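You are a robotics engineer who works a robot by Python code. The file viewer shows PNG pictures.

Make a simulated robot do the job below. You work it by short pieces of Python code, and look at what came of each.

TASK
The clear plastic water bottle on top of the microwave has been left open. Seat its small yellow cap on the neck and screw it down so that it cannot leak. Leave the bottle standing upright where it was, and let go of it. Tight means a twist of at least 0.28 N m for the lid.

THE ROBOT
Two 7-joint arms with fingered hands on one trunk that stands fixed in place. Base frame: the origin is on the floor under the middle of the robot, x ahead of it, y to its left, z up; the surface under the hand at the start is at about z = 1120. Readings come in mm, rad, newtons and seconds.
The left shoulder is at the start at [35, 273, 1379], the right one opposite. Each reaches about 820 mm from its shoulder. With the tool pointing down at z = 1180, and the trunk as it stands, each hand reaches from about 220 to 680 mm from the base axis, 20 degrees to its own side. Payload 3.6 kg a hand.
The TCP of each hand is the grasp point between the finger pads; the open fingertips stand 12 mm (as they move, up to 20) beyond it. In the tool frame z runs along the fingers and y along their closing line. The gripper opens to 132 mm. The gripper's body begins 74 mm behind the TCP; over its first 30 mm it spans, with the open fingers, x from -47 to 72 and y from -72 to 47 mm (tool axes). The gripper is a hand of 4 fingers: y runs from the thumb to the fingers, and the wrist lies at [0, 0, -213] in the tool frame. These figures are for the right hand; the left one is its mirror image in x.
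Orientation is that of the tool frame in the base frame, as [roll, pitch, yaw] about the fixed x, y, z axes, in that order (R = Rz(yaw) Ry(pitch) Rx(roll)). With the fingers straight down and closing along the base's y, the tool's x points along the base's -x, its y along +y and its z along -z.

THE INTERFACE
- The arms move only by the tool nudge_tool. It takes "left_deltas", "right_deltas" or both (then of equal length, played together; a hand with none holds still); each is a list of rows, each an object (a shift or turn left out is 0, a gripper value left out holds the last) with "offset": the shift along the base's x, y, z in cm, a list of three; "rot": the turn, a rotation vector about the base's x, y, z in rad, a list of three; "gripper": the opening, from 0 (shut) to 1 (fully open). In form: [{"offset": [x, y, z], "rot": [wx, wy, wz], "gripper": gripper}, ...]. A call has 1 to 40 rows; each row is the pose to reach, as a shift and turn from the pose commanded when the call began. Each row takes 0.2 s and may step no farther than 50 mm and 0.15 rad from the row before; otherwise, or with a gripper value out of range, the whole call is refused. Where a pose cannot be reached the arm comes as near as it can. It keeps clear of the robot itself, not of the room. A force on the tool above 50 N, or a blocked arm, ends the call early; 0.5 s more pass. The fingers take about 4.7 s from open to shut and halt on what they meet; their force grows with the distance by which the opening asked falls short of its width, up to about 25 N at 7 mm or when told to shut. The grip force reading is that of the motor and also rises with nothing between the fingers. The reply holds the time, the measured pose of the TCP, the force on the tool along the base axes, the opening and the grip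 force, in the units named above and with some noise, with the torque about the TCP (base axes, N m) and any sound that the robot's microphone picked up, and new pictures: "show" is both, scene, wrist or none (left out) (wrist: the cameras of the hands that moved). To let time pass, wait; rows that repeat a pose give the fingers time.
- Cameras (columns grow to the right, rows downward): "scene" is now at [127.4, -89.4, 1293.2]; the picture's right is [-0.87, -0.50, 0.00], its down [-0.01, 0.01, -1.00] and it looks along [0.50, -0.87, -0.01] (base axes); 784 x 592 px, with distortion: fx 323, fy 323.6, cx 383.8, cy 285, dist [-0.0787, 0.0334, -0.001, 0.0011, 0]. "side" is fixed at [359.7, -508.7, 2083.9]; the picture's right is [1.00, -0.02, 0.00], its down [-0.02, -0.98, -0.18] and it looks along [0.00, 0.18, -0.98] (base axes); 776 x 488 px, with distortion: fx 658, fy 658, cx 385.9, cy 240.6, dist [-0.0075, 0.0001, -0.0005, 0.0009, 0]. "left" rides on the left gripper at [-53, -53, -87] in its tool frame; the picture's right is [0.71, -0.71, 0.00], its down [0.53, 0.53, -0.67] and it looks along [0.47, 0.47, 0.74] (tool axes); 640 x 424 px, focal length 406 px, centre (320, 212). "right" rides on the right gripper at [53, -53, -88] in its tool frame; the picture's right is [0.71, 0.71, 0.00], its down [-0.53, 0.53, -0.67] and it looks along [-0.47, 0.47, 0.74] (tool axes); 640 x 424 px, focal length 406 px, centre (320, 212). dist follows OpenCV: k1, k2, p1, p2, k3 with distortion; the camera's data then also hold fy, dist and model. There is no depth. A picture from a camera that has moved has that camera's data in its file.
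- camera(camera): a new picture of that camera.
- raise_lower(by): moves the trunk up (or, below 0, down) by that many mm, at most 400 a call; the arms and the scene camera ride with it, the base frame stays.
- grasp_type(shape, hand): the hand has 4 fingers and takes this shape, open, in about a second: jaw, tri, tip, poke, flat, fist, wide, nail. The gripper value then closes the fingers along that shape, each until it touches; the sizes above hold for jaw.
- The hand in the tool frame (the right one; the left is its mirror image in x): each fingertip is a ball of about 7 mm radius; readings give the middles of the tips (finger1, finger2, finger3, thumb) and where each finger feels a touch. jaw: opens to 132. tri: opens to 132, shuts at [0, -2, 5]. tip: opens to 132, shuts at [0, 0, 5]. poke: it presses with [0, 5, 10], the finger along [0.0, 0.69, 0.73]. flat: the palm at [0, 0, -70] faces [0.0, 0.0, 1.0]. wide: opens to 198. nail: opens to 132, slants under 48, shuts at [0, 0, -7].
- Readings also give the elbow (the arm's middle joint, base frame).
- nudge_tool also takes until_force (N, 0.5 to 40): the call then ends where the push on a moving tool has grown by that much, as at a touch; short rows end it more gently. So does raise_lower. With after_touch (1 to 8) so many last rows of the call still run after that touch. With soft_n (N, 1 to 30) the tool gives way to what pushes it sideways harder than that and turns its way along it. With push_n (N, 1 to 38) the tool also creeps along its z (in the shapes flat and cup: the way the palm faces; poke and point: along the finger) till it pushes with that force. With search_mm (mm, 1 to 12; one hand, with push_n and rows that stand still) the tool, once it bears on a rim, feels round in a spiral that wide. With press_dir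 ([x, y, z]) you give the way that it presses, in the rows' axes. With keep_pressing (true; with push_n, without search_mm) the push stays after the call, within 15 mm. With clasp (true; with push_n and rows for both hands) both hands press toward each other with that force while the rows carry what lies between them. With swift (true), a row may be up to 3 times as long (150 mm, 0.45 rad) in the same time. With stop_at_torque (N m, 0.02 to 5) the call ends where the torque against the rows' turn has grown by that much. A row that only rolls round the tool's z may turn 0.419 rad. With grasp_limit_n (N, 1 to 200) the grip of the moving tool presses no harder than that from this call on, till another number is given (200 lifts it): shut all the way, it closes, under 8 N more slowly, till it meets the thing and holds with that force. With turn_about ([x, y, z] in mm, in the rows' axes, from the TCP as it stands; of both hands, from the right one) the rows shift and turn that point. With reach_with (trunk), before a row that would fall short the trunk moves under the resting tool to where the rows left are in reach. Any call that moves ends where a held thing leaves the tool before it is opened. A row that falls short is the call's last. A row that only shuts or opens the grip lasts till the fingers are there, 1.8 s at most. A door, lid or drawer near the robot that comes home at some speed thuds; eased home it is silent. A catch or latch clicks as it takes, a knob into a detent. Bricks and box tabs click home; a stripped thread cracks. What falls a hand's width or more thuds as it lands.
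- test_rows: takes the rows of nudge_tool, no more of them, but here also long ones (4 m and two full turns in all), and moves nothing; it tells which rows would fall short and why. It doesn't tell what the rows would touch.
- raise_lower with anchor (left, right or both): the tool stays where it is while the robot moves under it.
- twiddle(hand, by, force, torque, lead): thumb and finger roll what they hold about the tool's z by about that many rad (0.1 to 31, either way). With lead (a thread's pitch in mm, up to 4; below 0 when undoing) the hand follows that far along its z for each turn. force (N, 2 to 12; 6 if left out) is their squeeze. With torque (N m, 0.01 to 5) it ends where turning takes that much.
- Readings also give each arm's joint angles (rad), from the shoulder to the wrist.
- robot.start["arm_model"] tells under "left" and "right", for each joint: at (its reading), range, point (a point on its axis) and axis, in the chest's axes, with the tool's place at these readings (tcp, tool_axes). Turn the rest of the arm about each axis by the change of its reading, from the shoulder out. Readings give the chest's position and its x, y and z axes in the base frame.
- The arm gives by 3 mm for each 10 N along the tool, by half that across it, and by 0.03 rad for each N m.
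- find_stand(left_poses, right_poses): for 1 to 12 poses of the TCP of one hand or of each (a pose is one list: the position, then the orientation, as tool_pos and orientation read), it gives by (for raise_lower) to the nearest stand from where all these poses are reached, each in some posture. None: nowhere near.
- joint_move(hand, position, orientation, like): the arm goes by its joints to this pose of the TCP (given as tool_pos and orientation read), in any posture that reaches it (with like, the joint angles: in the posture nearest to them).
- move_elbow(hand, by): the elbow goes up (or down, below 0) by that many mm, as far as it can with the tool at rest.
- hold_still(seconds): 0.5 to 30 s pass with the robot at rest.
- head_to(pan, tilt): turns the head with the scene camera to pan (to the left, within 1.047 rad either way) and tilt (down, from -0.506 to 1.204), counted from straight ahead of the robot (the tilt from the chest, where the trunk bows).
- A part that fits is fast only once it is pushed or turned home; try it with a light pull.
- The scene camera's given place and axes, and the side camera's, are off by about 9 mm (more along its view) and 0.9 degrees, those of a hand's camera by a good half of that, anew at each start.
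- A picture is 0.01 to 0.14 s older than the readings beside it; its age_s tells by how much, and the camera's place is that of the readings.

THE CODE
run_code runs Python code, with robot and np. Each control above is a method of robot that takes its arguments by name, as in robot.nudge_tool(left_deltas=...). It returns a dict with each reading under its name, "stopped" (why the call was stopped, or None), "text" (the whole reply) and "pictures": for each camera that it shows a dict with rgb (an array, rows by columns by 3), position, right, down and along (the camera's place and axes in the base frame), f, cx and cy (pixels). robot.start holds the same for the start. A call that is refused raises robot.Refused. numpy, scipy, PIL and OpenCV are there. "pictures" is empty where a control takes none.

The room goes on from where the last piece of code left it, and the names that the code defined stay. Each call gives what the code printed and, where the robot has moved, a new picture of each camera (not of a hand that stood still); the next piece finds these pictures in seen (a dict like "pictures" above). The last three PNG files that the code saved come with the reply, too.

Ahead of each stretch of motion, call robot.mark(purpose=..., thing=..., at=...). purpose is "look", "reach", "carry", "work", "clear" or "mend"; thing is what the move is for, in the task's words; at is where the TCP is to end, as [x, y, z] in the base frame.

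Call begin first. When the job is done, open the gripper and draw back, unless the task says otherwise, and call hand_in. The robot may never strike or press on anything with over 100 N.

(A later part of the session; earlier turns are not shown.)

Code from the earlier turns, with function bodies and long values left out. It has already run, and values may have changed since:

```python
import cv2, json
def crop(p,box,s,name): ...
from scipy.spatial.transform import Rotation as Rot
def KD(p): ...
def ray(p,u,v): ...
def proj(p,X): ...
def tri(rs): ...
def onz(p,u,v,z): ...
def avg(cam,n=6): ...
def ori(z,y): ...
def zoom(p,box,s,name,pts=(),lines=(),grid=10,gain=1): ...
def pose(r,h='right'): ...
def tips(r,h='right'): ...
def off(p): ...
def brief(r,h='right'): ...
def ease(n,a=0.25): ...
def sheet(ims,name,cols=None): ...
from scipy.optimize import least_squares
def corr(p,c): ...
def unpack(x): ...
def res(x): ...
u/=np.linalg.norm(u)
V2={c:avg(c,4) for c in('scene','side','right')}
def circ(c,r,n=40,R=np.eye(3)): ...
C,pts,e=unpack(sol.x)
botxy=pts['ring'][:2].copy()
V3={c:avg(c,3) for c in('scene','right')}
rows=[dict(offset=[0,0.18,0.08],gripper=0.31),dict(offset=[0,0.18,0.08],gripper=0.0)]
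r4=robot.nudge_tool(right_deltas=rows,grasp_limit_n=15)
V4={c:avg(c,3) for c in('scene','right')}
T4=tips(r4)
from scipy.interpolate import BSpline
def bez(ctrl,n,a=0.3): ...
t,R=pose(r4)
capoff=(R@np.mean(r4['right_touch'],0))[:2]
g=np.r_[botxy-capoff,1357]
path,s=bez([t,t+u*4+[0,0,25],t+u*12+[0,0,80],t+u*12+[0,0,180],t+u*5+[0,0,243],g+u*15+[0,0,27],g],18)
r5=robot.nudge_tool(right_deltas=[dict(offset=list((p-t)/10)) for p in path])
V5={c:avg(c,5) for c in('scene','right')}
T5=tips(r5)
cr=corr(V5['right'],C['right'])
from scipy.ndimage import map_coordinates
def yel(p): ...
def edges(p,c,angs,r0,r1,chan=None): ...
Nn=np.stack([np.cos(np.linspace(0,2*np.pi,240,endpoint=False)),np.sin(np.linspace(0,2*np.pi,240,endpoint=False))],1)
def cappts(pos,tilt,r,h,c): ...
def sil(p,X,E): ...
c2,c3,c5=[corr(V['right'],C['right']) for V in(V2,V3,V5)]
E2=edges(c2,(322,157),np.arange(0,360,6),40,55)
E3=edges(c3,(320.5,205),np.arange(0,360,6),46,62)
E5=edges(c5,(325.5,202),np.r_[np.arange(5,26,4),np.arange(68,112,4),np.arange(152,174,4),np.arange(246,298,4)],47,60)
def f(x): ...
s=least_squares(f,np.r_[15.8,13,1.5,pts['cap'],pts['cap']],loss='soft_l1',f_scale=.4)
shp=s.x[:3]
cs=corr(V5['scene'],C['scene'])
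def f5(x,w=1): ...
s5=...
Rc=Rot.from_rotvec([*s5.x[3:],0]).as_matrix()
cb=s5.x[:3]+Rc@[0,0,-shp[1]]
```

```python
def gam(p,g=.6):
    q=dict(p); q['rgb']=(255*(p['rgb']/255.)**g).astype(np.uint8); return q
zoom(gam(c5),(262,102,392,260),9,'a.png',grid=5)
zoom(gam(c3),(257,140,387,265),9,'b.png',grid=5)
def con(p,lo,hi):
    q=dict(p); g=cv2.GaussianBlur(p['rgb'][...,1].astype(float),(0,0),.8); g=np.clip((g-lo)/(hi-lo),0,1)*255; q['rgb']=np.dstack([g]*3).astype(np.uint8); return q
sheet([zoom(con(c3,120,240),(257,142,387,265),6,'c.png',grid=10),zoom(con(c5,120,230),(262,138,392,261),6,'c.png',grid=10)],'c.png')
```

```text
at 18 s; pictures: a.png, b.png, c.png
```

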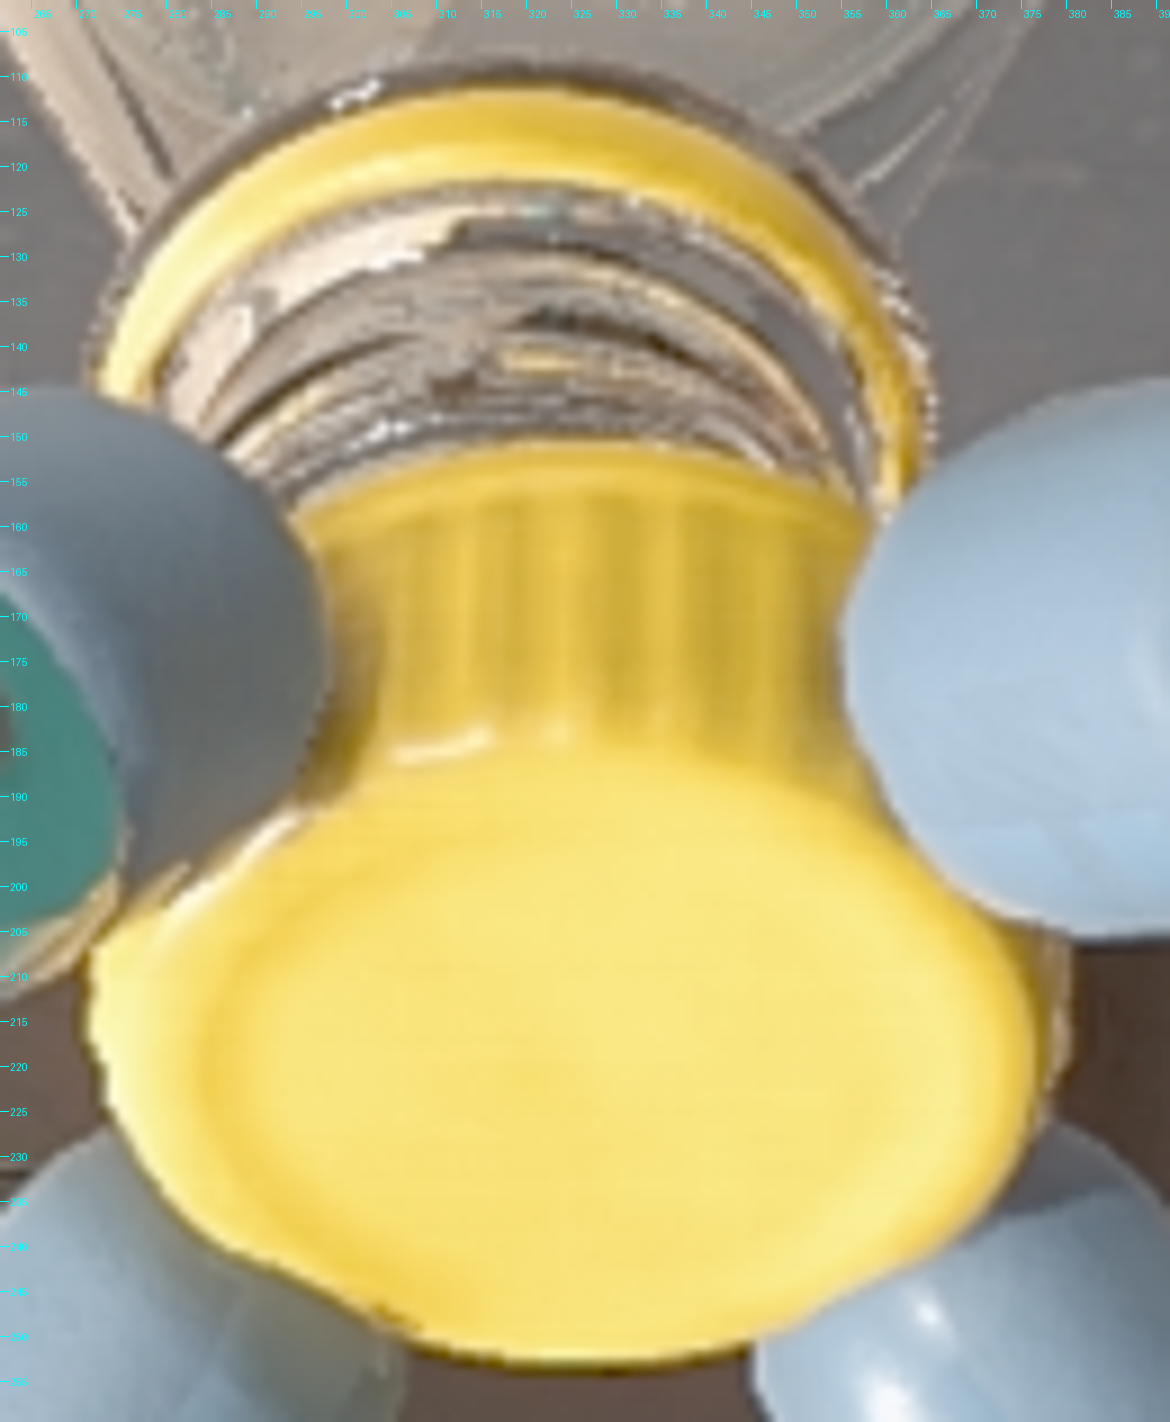

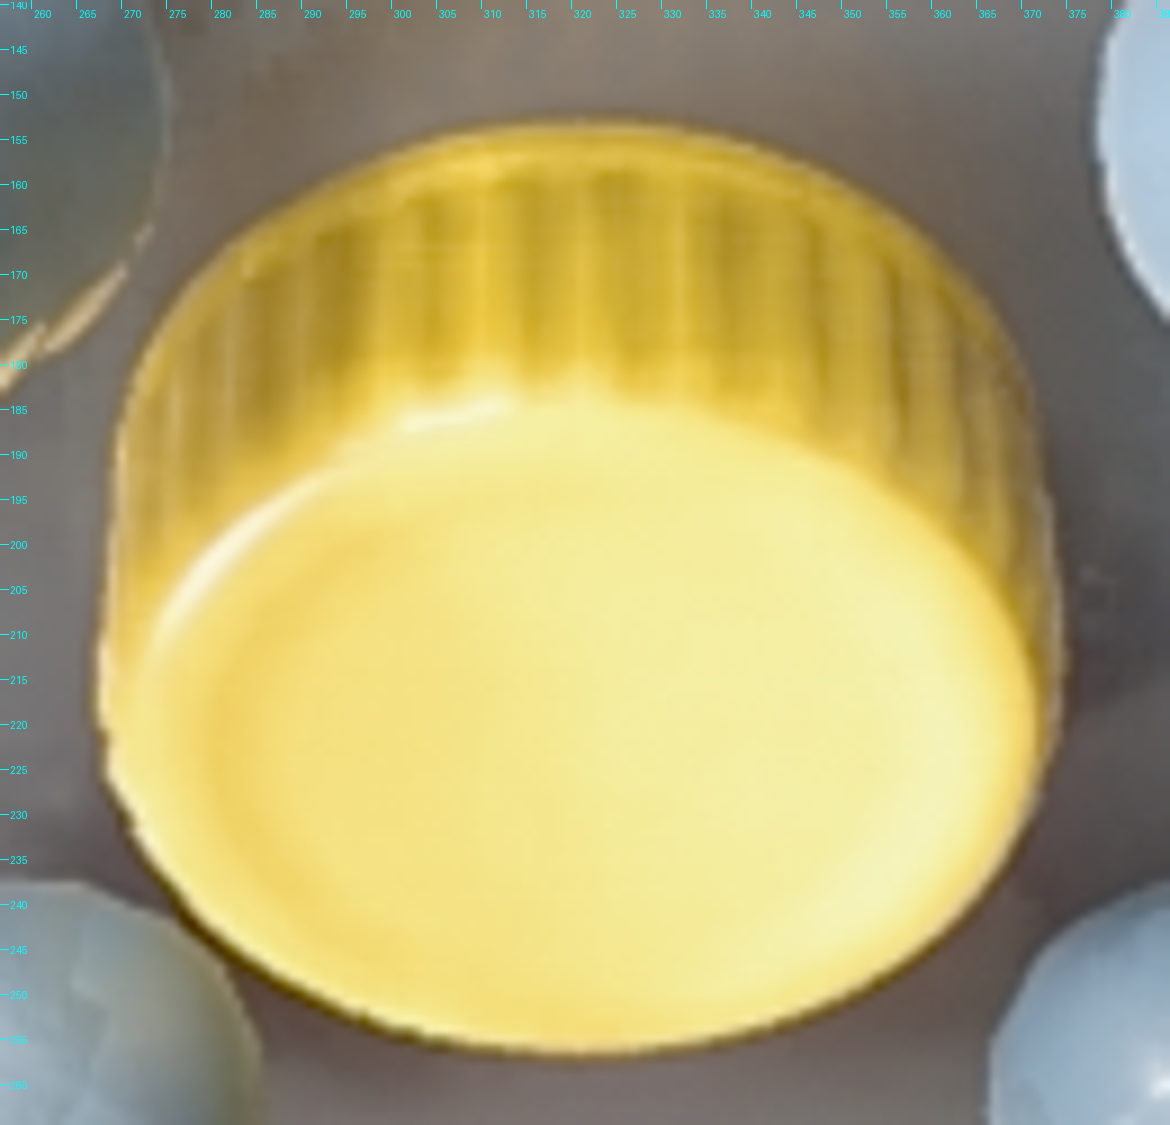

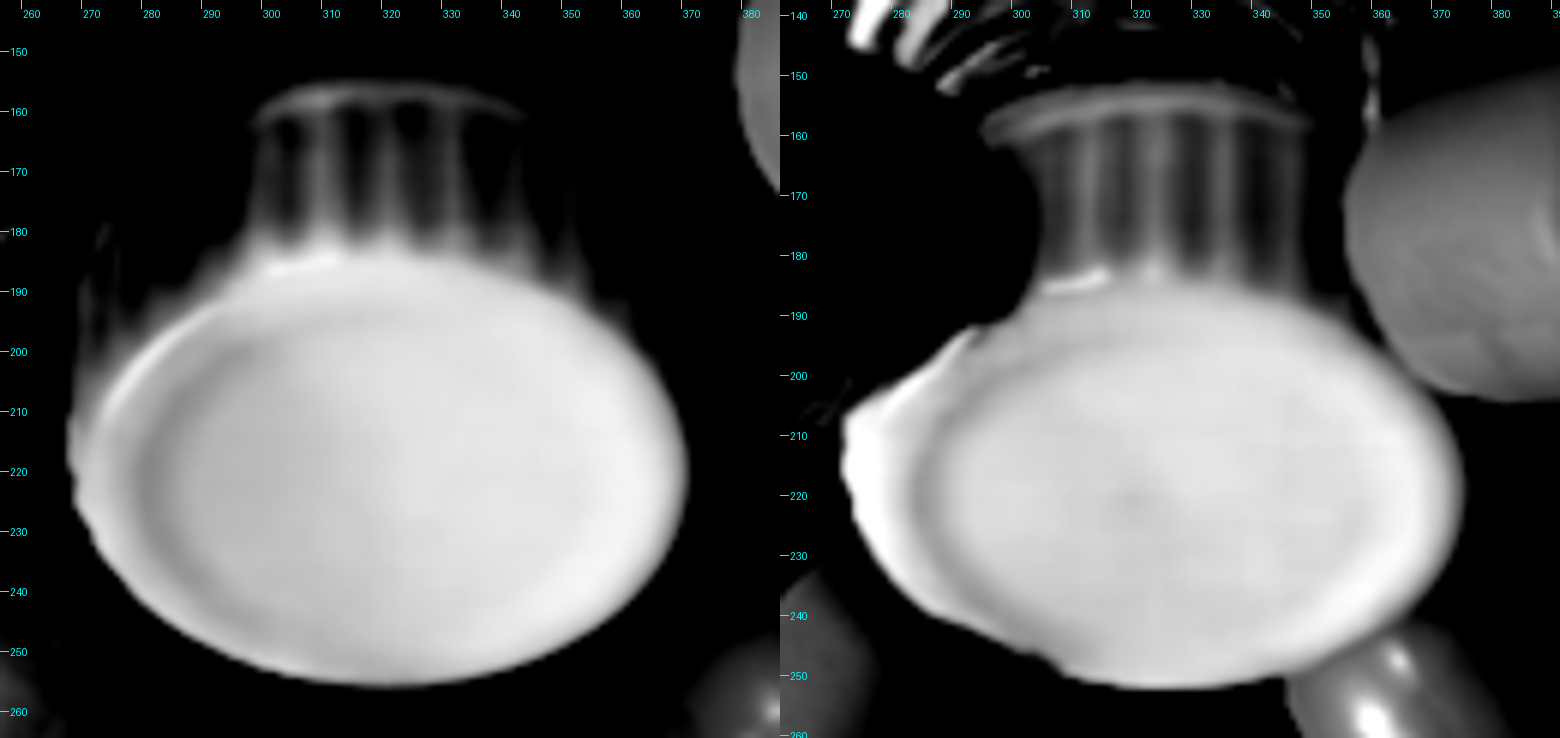

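```python
print('cap ctr',onz(c5,325.7,150.5,1349.7)-u*15.9,'ring ctr',onz(c5,317.9,116.8,1329.9)-u*16)
t,R=pose(r5)
ax=np.cross([0,0,1],u)
piv=[0.6,1.1,-12.0]
rows=[dict(offset=[-.30*s,.04*s,-.48*s**1.5],rot=list(ax*np.radians(3.8)*s)) for s in ease(4,.4)]
r6=robot.nudge_tool(right_deltas=rows,turn_about=piv); brief(r6)
V6={c:avg(c,5) for c in('scene','right')}
cs=corr(V6['scene'],C['scene']); c6=corr(V6['right'],C['right'])
zoom(cs,(320,217,367,262),20,'a.png',grid=5)
zoom(gam(c6),(262,112,392,260),8,'b.png',grid=5)
```

```text
cap ctr [ 431.319 -497.018 1349.7  ] ring ctr [ 428.95  -496.416 1329.9  ]
t 18.8 stopped None
   right_tool_pos [426.6, -495.5, 1350.5]
   right_orientation [3.074, 0.074, 0.044]
   right_wrist_force [0.2, -0.1, 0.0]
   right_moment [0.01, -0.02, 0.02]
   right_gripper_width 35.3
   right_finger_force 14.9
   right_shape jaw
   right_fingertips [[19.8, 0.2, 2.9], [0.4, 18.0, 3.4], [-18.6, -0.4, 2.7], [-0.6, -21.2, 2.9]]
   right_touch [[16.3, 0.8, 3.3], [0.2, 13.8, 3.1], [-14.9, 0.0, 2.7], [0.0, -17.0, 2.9]]
   right_joint angles [2.262, 0.283, 2.147, 1.426, 0.808, 1.485, -2.697]
   right_elbow [286.1, -236.1, 1563.6]
   right joints allow a turn about the tool's z of [5.934, -0.524]
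   chest position [0.1, -0.1, 1347.2]
at 19 s; pictures: scene, right, side, a.png, b.png
```

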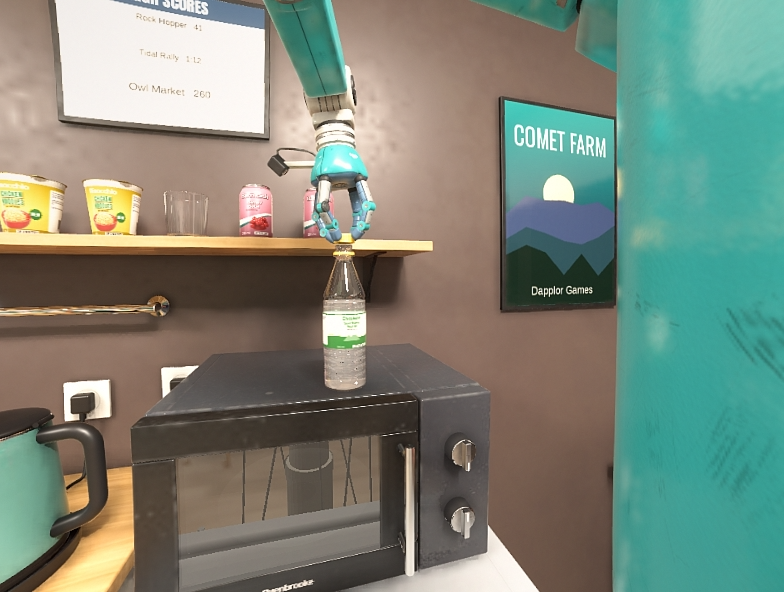

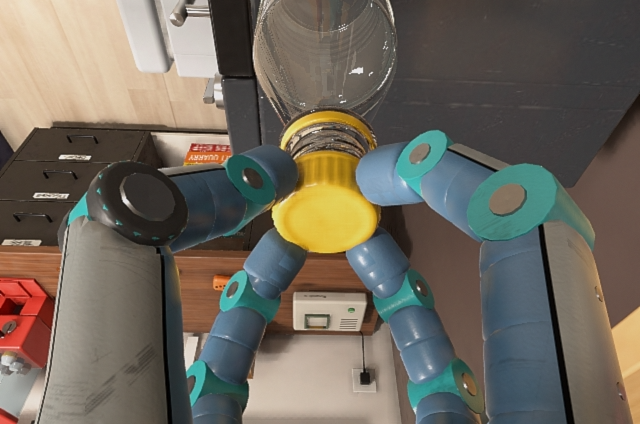

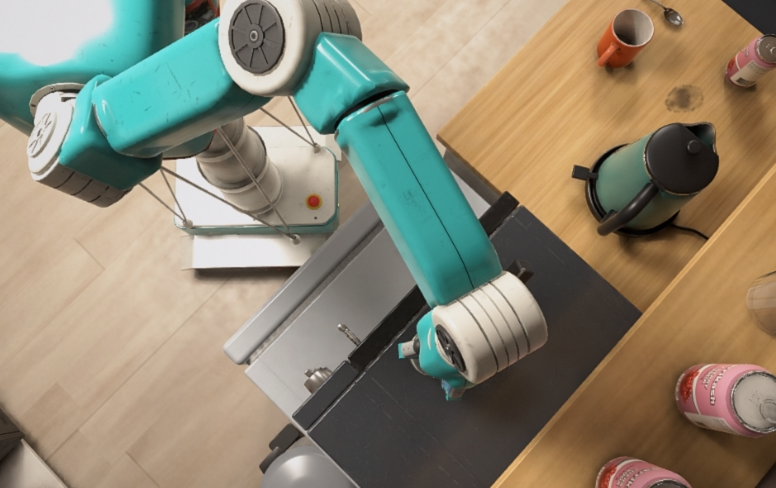

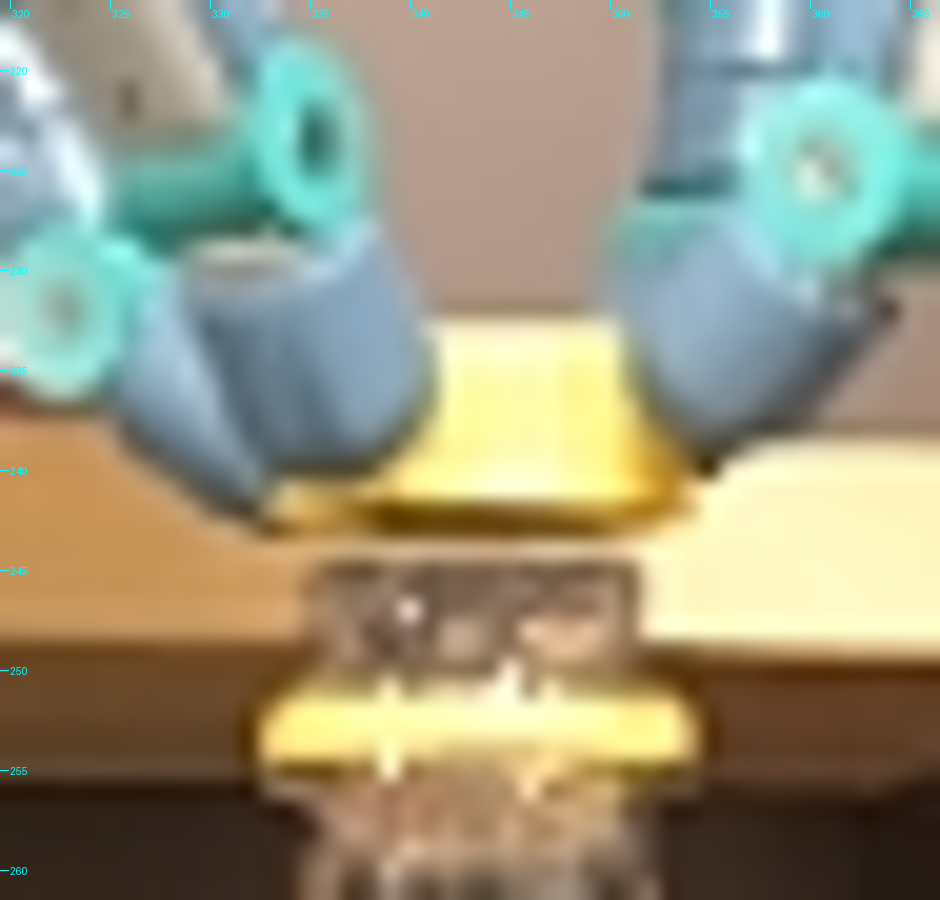

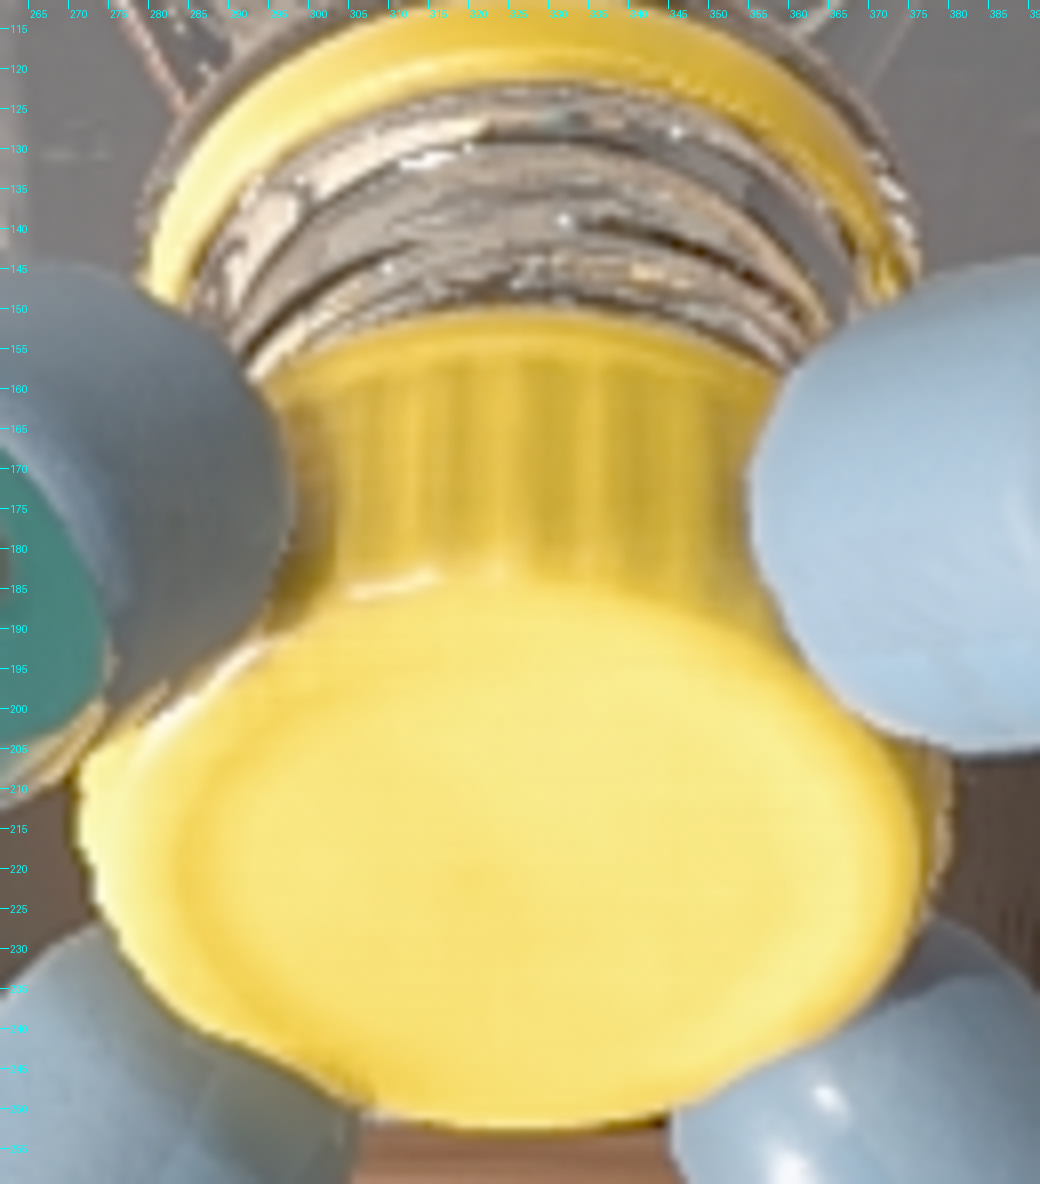

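```python
rows=[dict(offset=[.02,-.03,-z/10]) for z in np.arange(1.2,16,1.2)]
r7=robot.nudge_tool(right_deltas=rows,until_force=3); brief(r7)
def look(n=5):
    V={c:avg(c,n) for c in('scene','right')}
    sheet([zoom(V['scene'],(320,217,367,262),18,'a.png',grid=5),zoom(V['scene'],(305,230,385,395),5,'a.png')],'a.png')
    zoom(gam(V['right']),(240,90,415,270),6,'b.png',grid=10)
    return V
V7=look()
```

```text
t 20.4 stopped stopped in row 5 (right hand): the force on the tool changed by as much as was asked; the commanded pose now lies on the row's line, as far along as the tool got
   right_tool_pos [426.7, -497.7, 1347.9]
   right_orientation [3.074, 0.074, 0.044]
   right_wrist_force [-0.1, -0.4, 2.3]
   right_moment [0.0, 0.03, 0.0]
   right_gripper_width 35.4
   right_finger_force 14.9
   right_shape jaw
   right_fingertips [[19.8, 0.2, 2.9], [0.4, 18.0, 3.4], [-18.6, -0.4, 2.7], [-0.6, -21.2, 2.9]]
   right_touch [[16.5, -0.3, 3.0], [-0.6, 13.9, 3.0], [-15.4, -0.1, 2.9], [0.0, -17.4, 3.8]]
   right_joint angles [2.258, 0.284, 2.149, 1.433, 0.812, 1.477, -2.702]
   right_elbow [285.9, -236.9, 1561.3]
   right joints allow a turn about the tool's z of [5.934, -0.524]
   chest position [0.0, 0.2, 1347.1]
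   stopped in row 5 (right hand) the force on the tool changed by as much as was asked; the commanded pose now lies on the row's line, as far along as the tool got
at 20 s; pictures: scene, right, side, a.png, b.png
```

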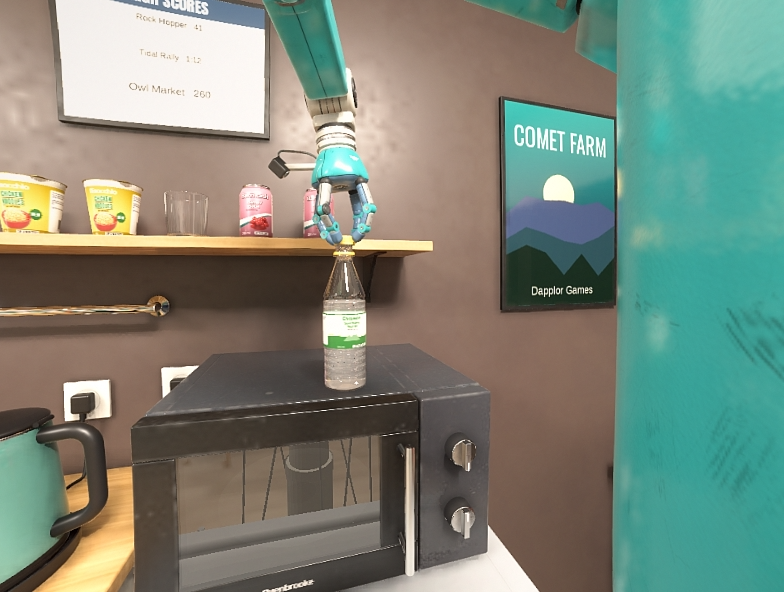

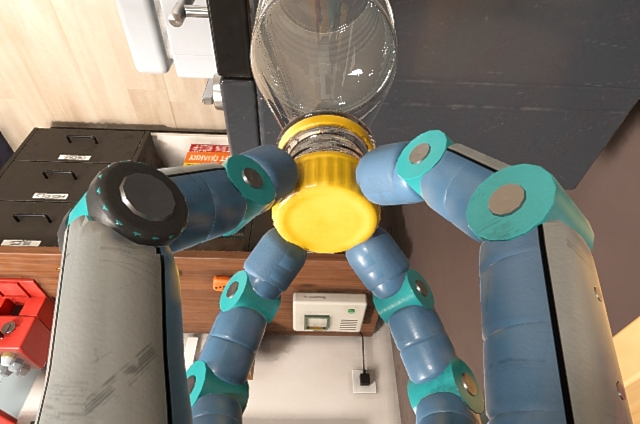

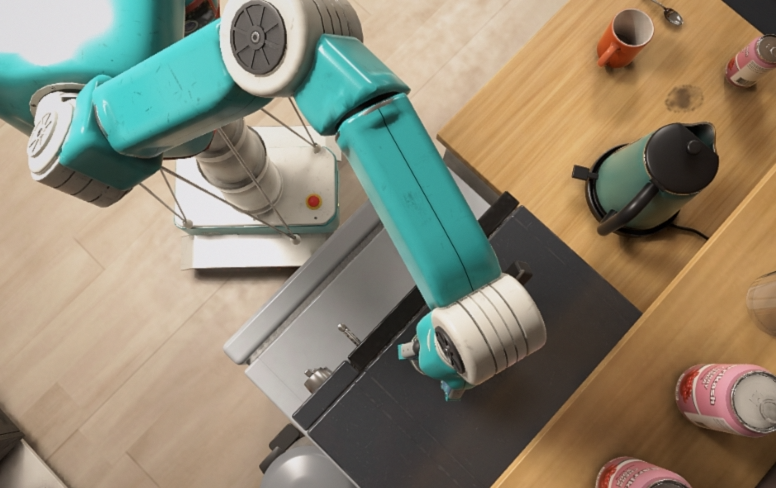

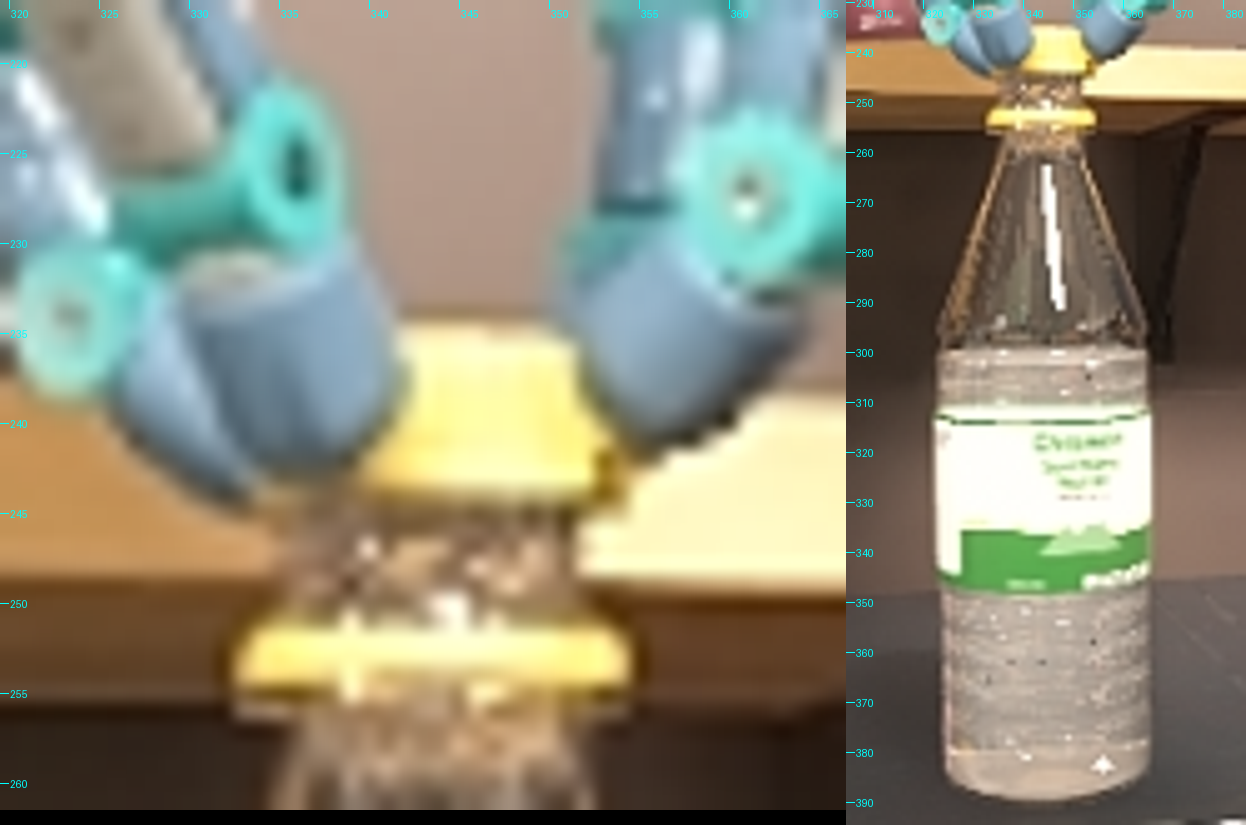

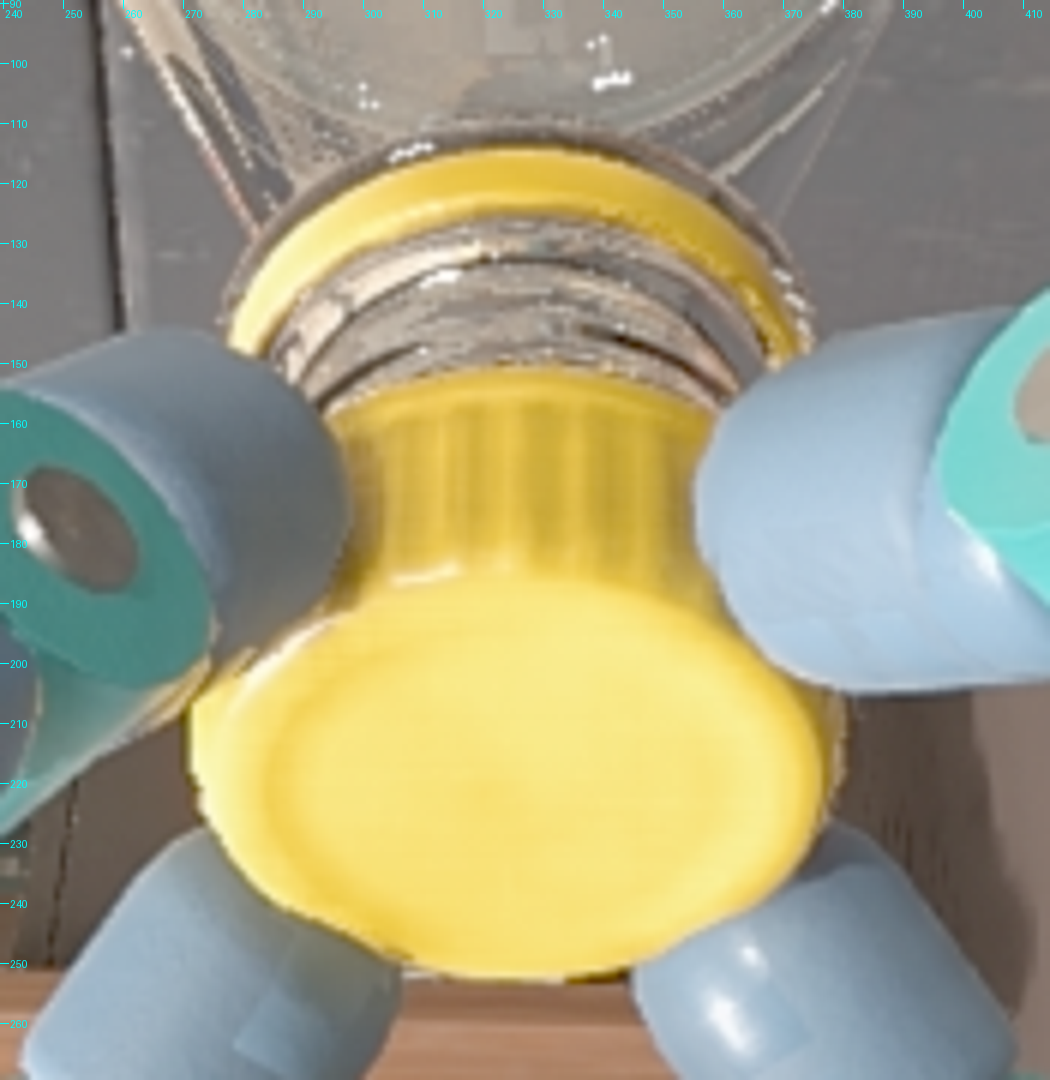

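```python
q=robot.camera(camera='right'); print(q['text'])
def ringfit(p,c,show=None):
    E=edges(p,c,np.arange(192,346,5),38,54)
    def f(x): 
        X=np.vstack([circ([x[0],x[1],x[2]],16.0,120),circ([x[0],x[1],x[2]-3.5],16.0,120)])
        return np.r_[sil(p,X,E),(x[2]-1329.9)*.3]
    s=least_squares(f,[429,-496,1330],loss='soft_l1',f_scale=.3); return s.x,E,np.median(abs(s.fun))
c7=corr(V7['right'],C['right'])
for cc,c,r in((c5,(318,154),r5),(c6,(327,154),r6),(c7,(326,158),r7)):
    x,E,m=ringfit(cc,c); t,R=pose(r); print(x,m,'cam in tool',R.T@(cc['position']-t),'ring in tool',R.T@(x-t))
zoom(gam(c7),(265,105,390,190),9,'a.png',E,grid=5)
```

```text
taken
[ 429.286 -496.193 1330.807] 0.1237038639111887 cam in tool [ 54.992 -58.99  -92.183] ring in tool [-1.07  -2.267 23.384]
[ 428.77  -493.917 1330.317] 0.15246672703298714 cam in tool [ 55.589 -59.79  -91.609] ring in tool [ 3.723 -2.831 19.817]
[ 429.218 -495.24  1328.336] 0.13903146485932094 cam in tool [ 56.017 -59.902 -89.748] ring in tool [ 4.063 -3.646 19.114]
at 20 s; pictures: a.png
```

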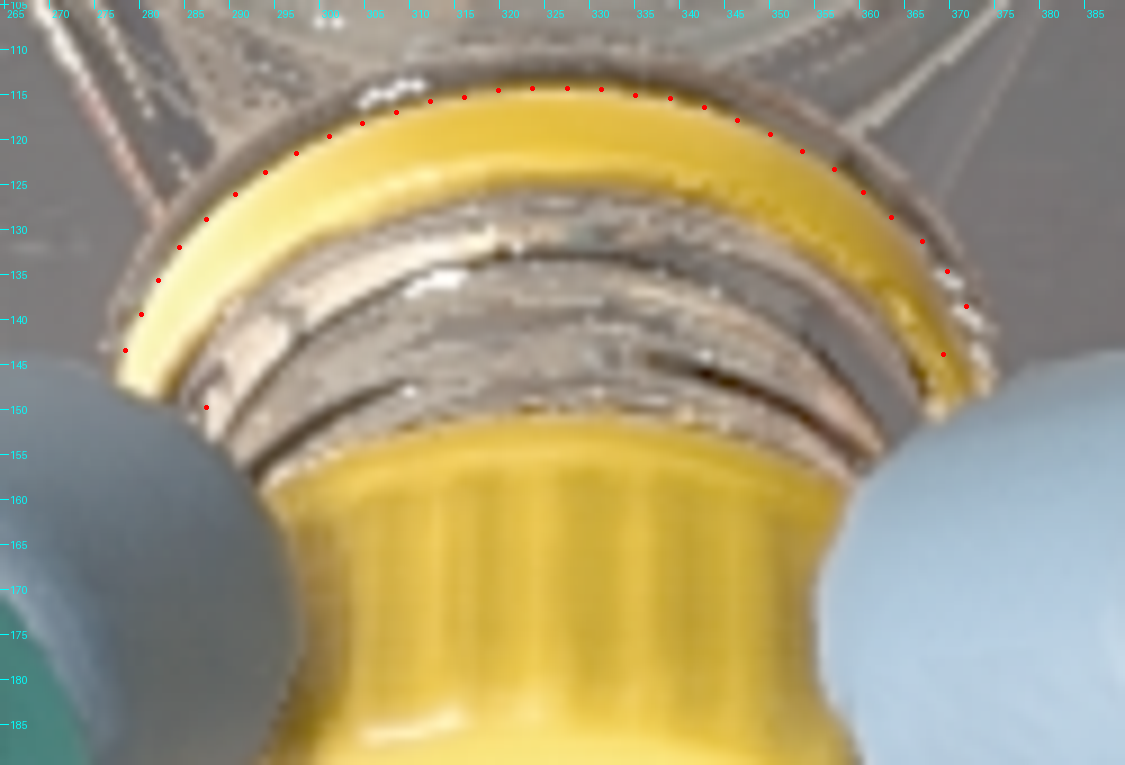

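```python
def shift(pa,pb,box):
    A=pa['rgb'].astype(float).mean(2);B=pb['rgb'].astype(float).mean(2)
    ys,xs=np.mgrid[box[1]:box[3],box[0]:box[2]]; a=A[ys,xs].ravel()
    f=lambda x: x[2]*map_coordinates(B,[ys.ravel()+x[1],xs.ravel()+x[0]],order=3)+x[3]-a
    return least_squares(f,[0.05,0.05,1,0],diff_step=None,loss='soft_l1',f_scale=4).x[:2]
for n,b in dict(near_top=(303,176,350,194),near_bot=(305,152,347,162),far=(312,246,342,254),left=(267,208,290,226),right=(366,208,384,224),thumb=(235,160,270,195),f1=(400,140,440,170),f2=(405,280,430,310),f3=(220,275,250,305)).items():
    print(n,shift(V6['right'],V7['right'],b))
print('scene hand',shift(V6['scene'],V7['scene'],(312,190,378,234)),'neck',shift(V6['scene'],V7['scene'],(325,250,362,290)))
print('scene hand 5->6',shift(V5['scene'],V6['scene'],(325,222,360,236)))
cs=corr(V7['scene'],C['scene'])
for V in (V5,V6,V7):
    a=V['scene']['rgb'].astype(int)
    print(a[228:258,345,1])
sheet([zoom(V['scene'],(328,228,359,260),16,'a.png',grid=5,gain=.8) for V in(V5,V6,V7)],'a.png')
```

```text
near_top [-0.194  0.694]
near_bot [-0.239  0.408]
far [-0.69  0.16]
left [-0.144  0.705]
right [-0.041  0.14 ]
thumb [-0.069 -0.074]
f1 [-0.121 -0.166]
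f2 [-0.117 -0.002]
f3 [-0.044  0.178]
scene hand [0.699 2.307] neck [ 0.043 -0.006]
scene hand 5->6 [0.911 2.691]
[151 146 184 253 254 253 255 254 253 255 255 143  38 159 199 206 194 107 128 100 160 140 163 214 254 248 180 145 162 166]
[153 152 152 151 141 230 255 253 252 254 254 251 255 255 108  69 167 110 117 107 107 123 218 253 255 250 197 182 147 150]
[153 152 150 149 148 146 135 228 255 253 252 253 254 251 255 248 169 109 111 109 116 131 242 251 255 250 193 145 129 148]
at 20 s; pictures: a.png
```

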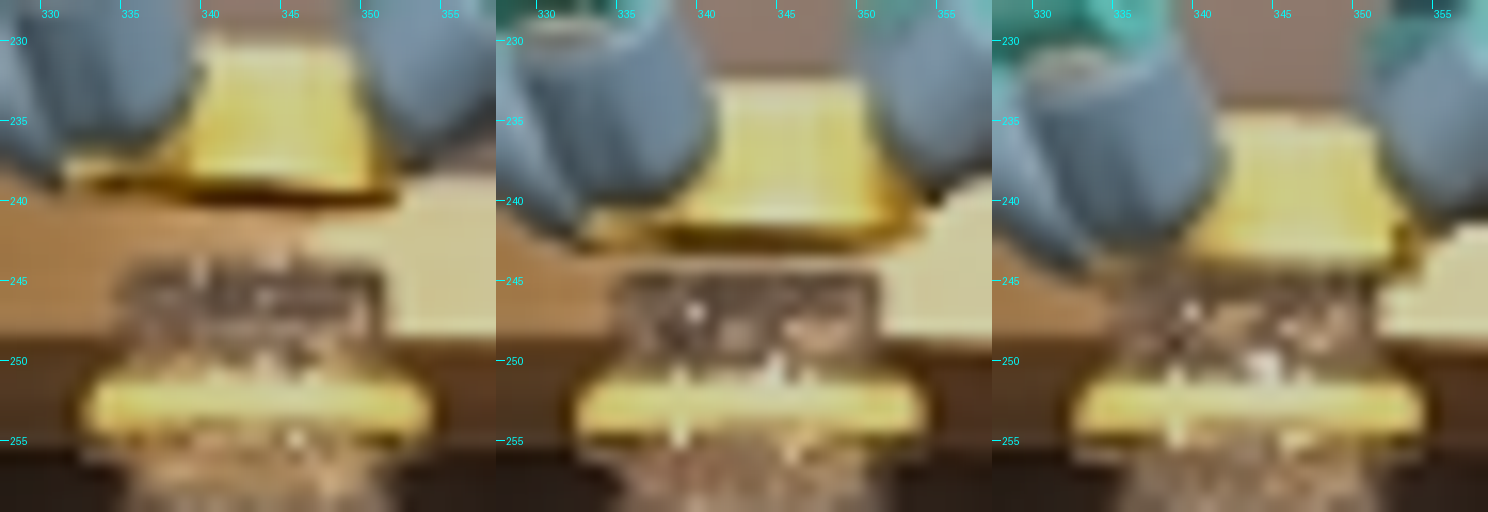

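```python
rows=[dict(offset=[.03,.04,.08]),dict(offset=[.06,.085,.08])]+[dict(offset=[.06,.085,-z/10]) for z in np.arange(0.3,12,1.2)]
r8=robot.nudge_tool(right_deltas=rows,until_force=3); brief(r8)
V8=look()
print('scene hand',shift(V7['scene'],V8['scene'],(312,190,378,234)))
```

```text
t 23.1 stopped stopped in row 11 (right hand): the force on the tool changed by as much as was asked; the commanded pose now lies on the row's line, as far along as the tool got
   right_tool_pos [428.2, -495.1, 1340.7]
   right_orientation [3.074, 0.076, 0.044]
   right_wrist_force [0.2, -0.6, 1.1]
   right_moment [0.01, 0.01, -0.01]
   right_gripper_width 35.4
   right_finger_force 15.1
   right_shape jaw
   right_fingertips [[19.8, 0.2, 2.9], [0.4, 18.0, 3.4], [-17.9, 0.3, 3.0], [-0.6, -21.2, 2.9]]
   right_touch [[16.9, -0.6, 3.8], [0.1, 14.1, 3.7], [-15.2, -0.1, 3.2], [0.0, -16.8, 3.2]]
   right_joint angles [2.253, 0.274, 2.155, 1.447, 0.819, 1.463, -2.704]
   right_elbow [286.3, -234.5, 1558.3]
   right joints allow a turn about the tool's z of [5.934, -0.524]
   chest position [0.0, -0.0, 1347.1]
   stopped in row 11 (right hand) the force on the tool changed by as much as was asked; the commanded pose now lies on the row's line, as far along as the tool got
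scene hand [-1.045  4.207]
at 23 s; pictures: scene, right, side, a.png, b.png
```

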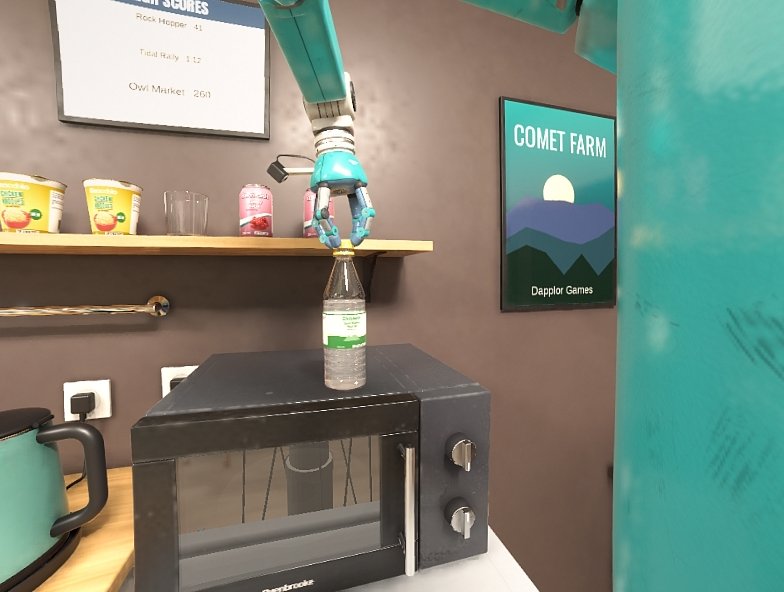

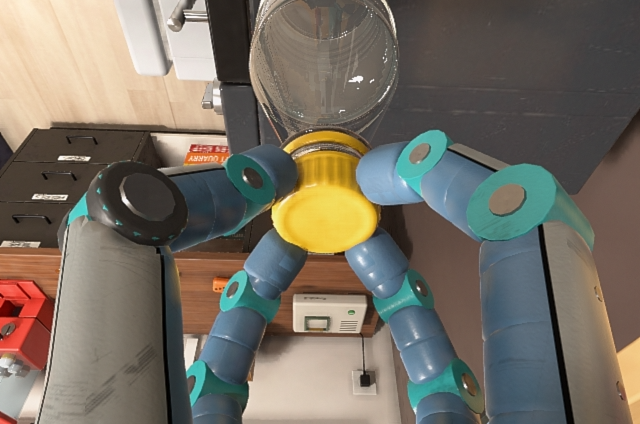

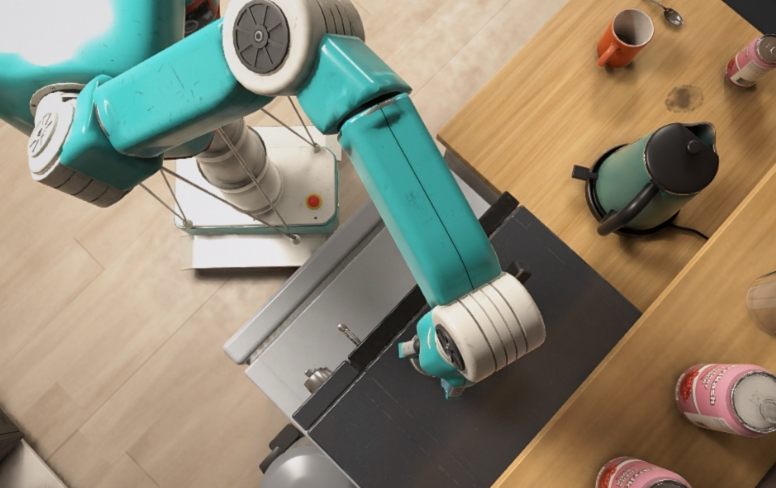

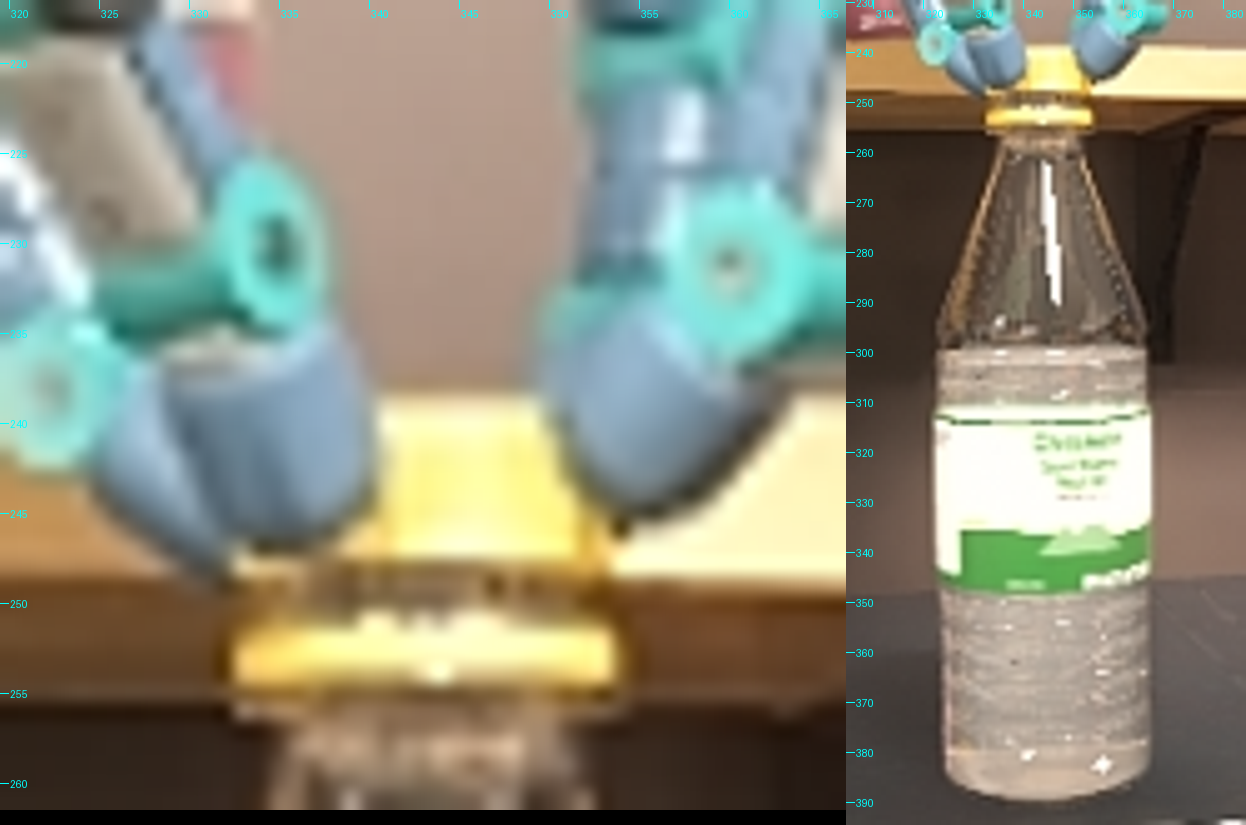

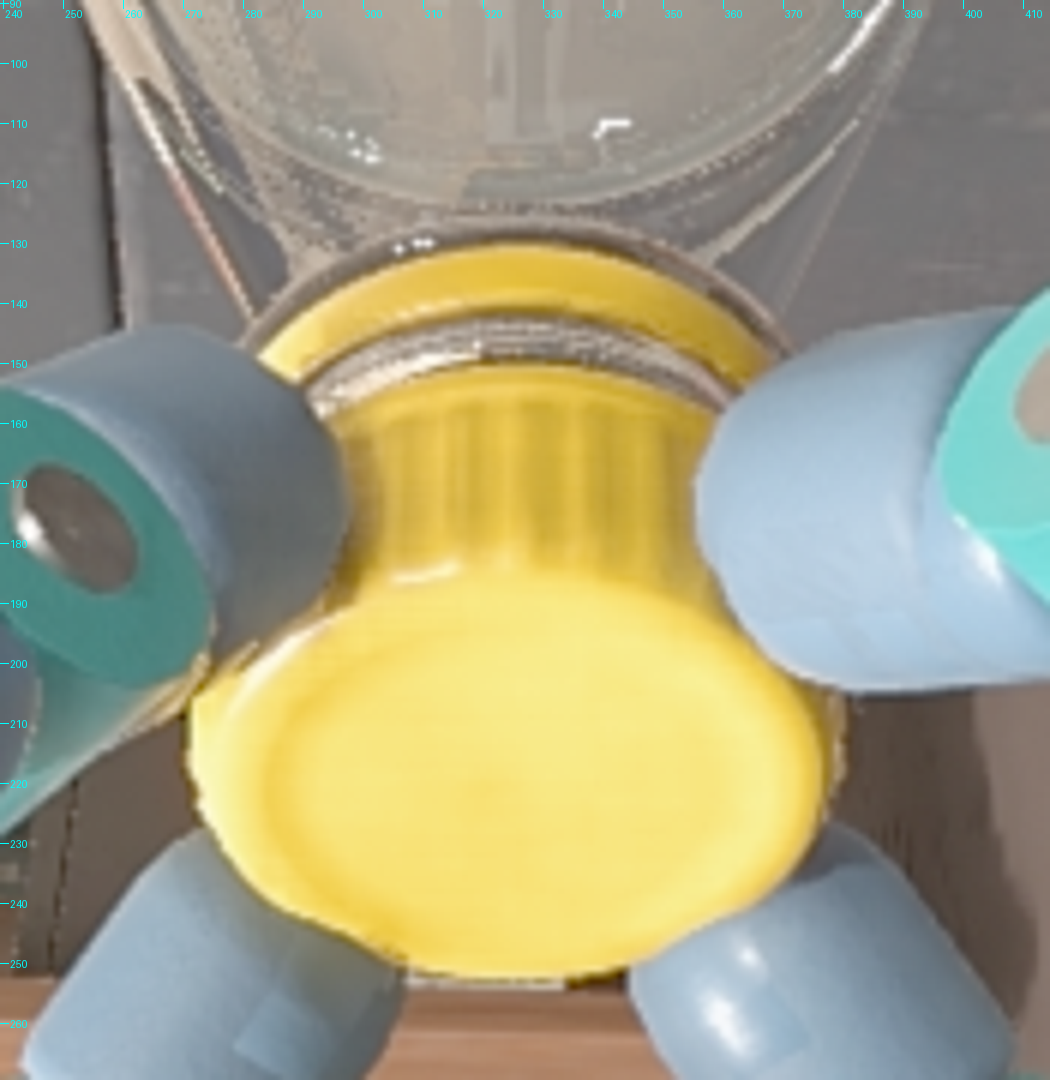

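```python
ctool=np.array([0.57,-1.5,3.2])
def turn(r,ang,step,push,tq,sh=(0,0),**kw):
    t,R=pose(r); n=int(np.ceil(ang/step))
    rows=[dict(offset=[sh[0]/10*min(1,(i+1)/3),sh[1]/10*min(1,(i+1)/3),0],rot=[0,0,-ang*(i+1)/n]) for i in range(n)]
    return robot.nudge_tool(right_deltas=rows,turn_about=[float(a) for a in R@ctool],push_n=push,press_dir=[0,0,-1],stop_at_torque=tq,**kw)
robot.mark(purpose='work',thing='yellow cap',at=[428,-496,1337])
r9=turn(r8,3.2,0.146,8,0.14,sh=(-.4,-.3)); brief(r9)
V9=look()
print('neck',shift(V6['scene'],V9['scene'],(325,252,362,290)),'label',shift(V6['scene'],V9['scene'],(330,315,360,345)))
```

```text
t 28.2 stopped None
   right_tool_pos [428.5, -492.5, 1338.1]
   right_orientation [3.076, 0.077, 3.129]
   right_wrist_force [-0.3, -0.3, 8.3]
   right_moment [0.01, 0.02, 0.02]
   right_gripper_width 35.2
   right_finger_force 14.9
   right_shape jaw
   right_fingertips [[19.8, 0.2, 2.9], [0.4, 18.0, 3.4], [-18.9, -0.4, 3.5], [-0.6, -21.2, 2.9]]
   right_touch [[15.8, 0.6, 2.3], [0.4, 13.6, 3.3], [-15.4, 1.4, 2.8], [0.4, -17.1, 2.8]]
   right_joint angles [1.974, 0.199, 1.738, 1.532, 1.314, 1.812, 0.227]
   right_elbow [328.7, -237.3, 1486.1]
   right joints allow a turn about the tool's z of [2.793, -3.665]
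   chest position [0.8, 1.2, 1345.9]
neck [0.083 0.183] label [-2.42   0.676]
at 28 s; pictures: scene, right, side, a.png, b.png
```

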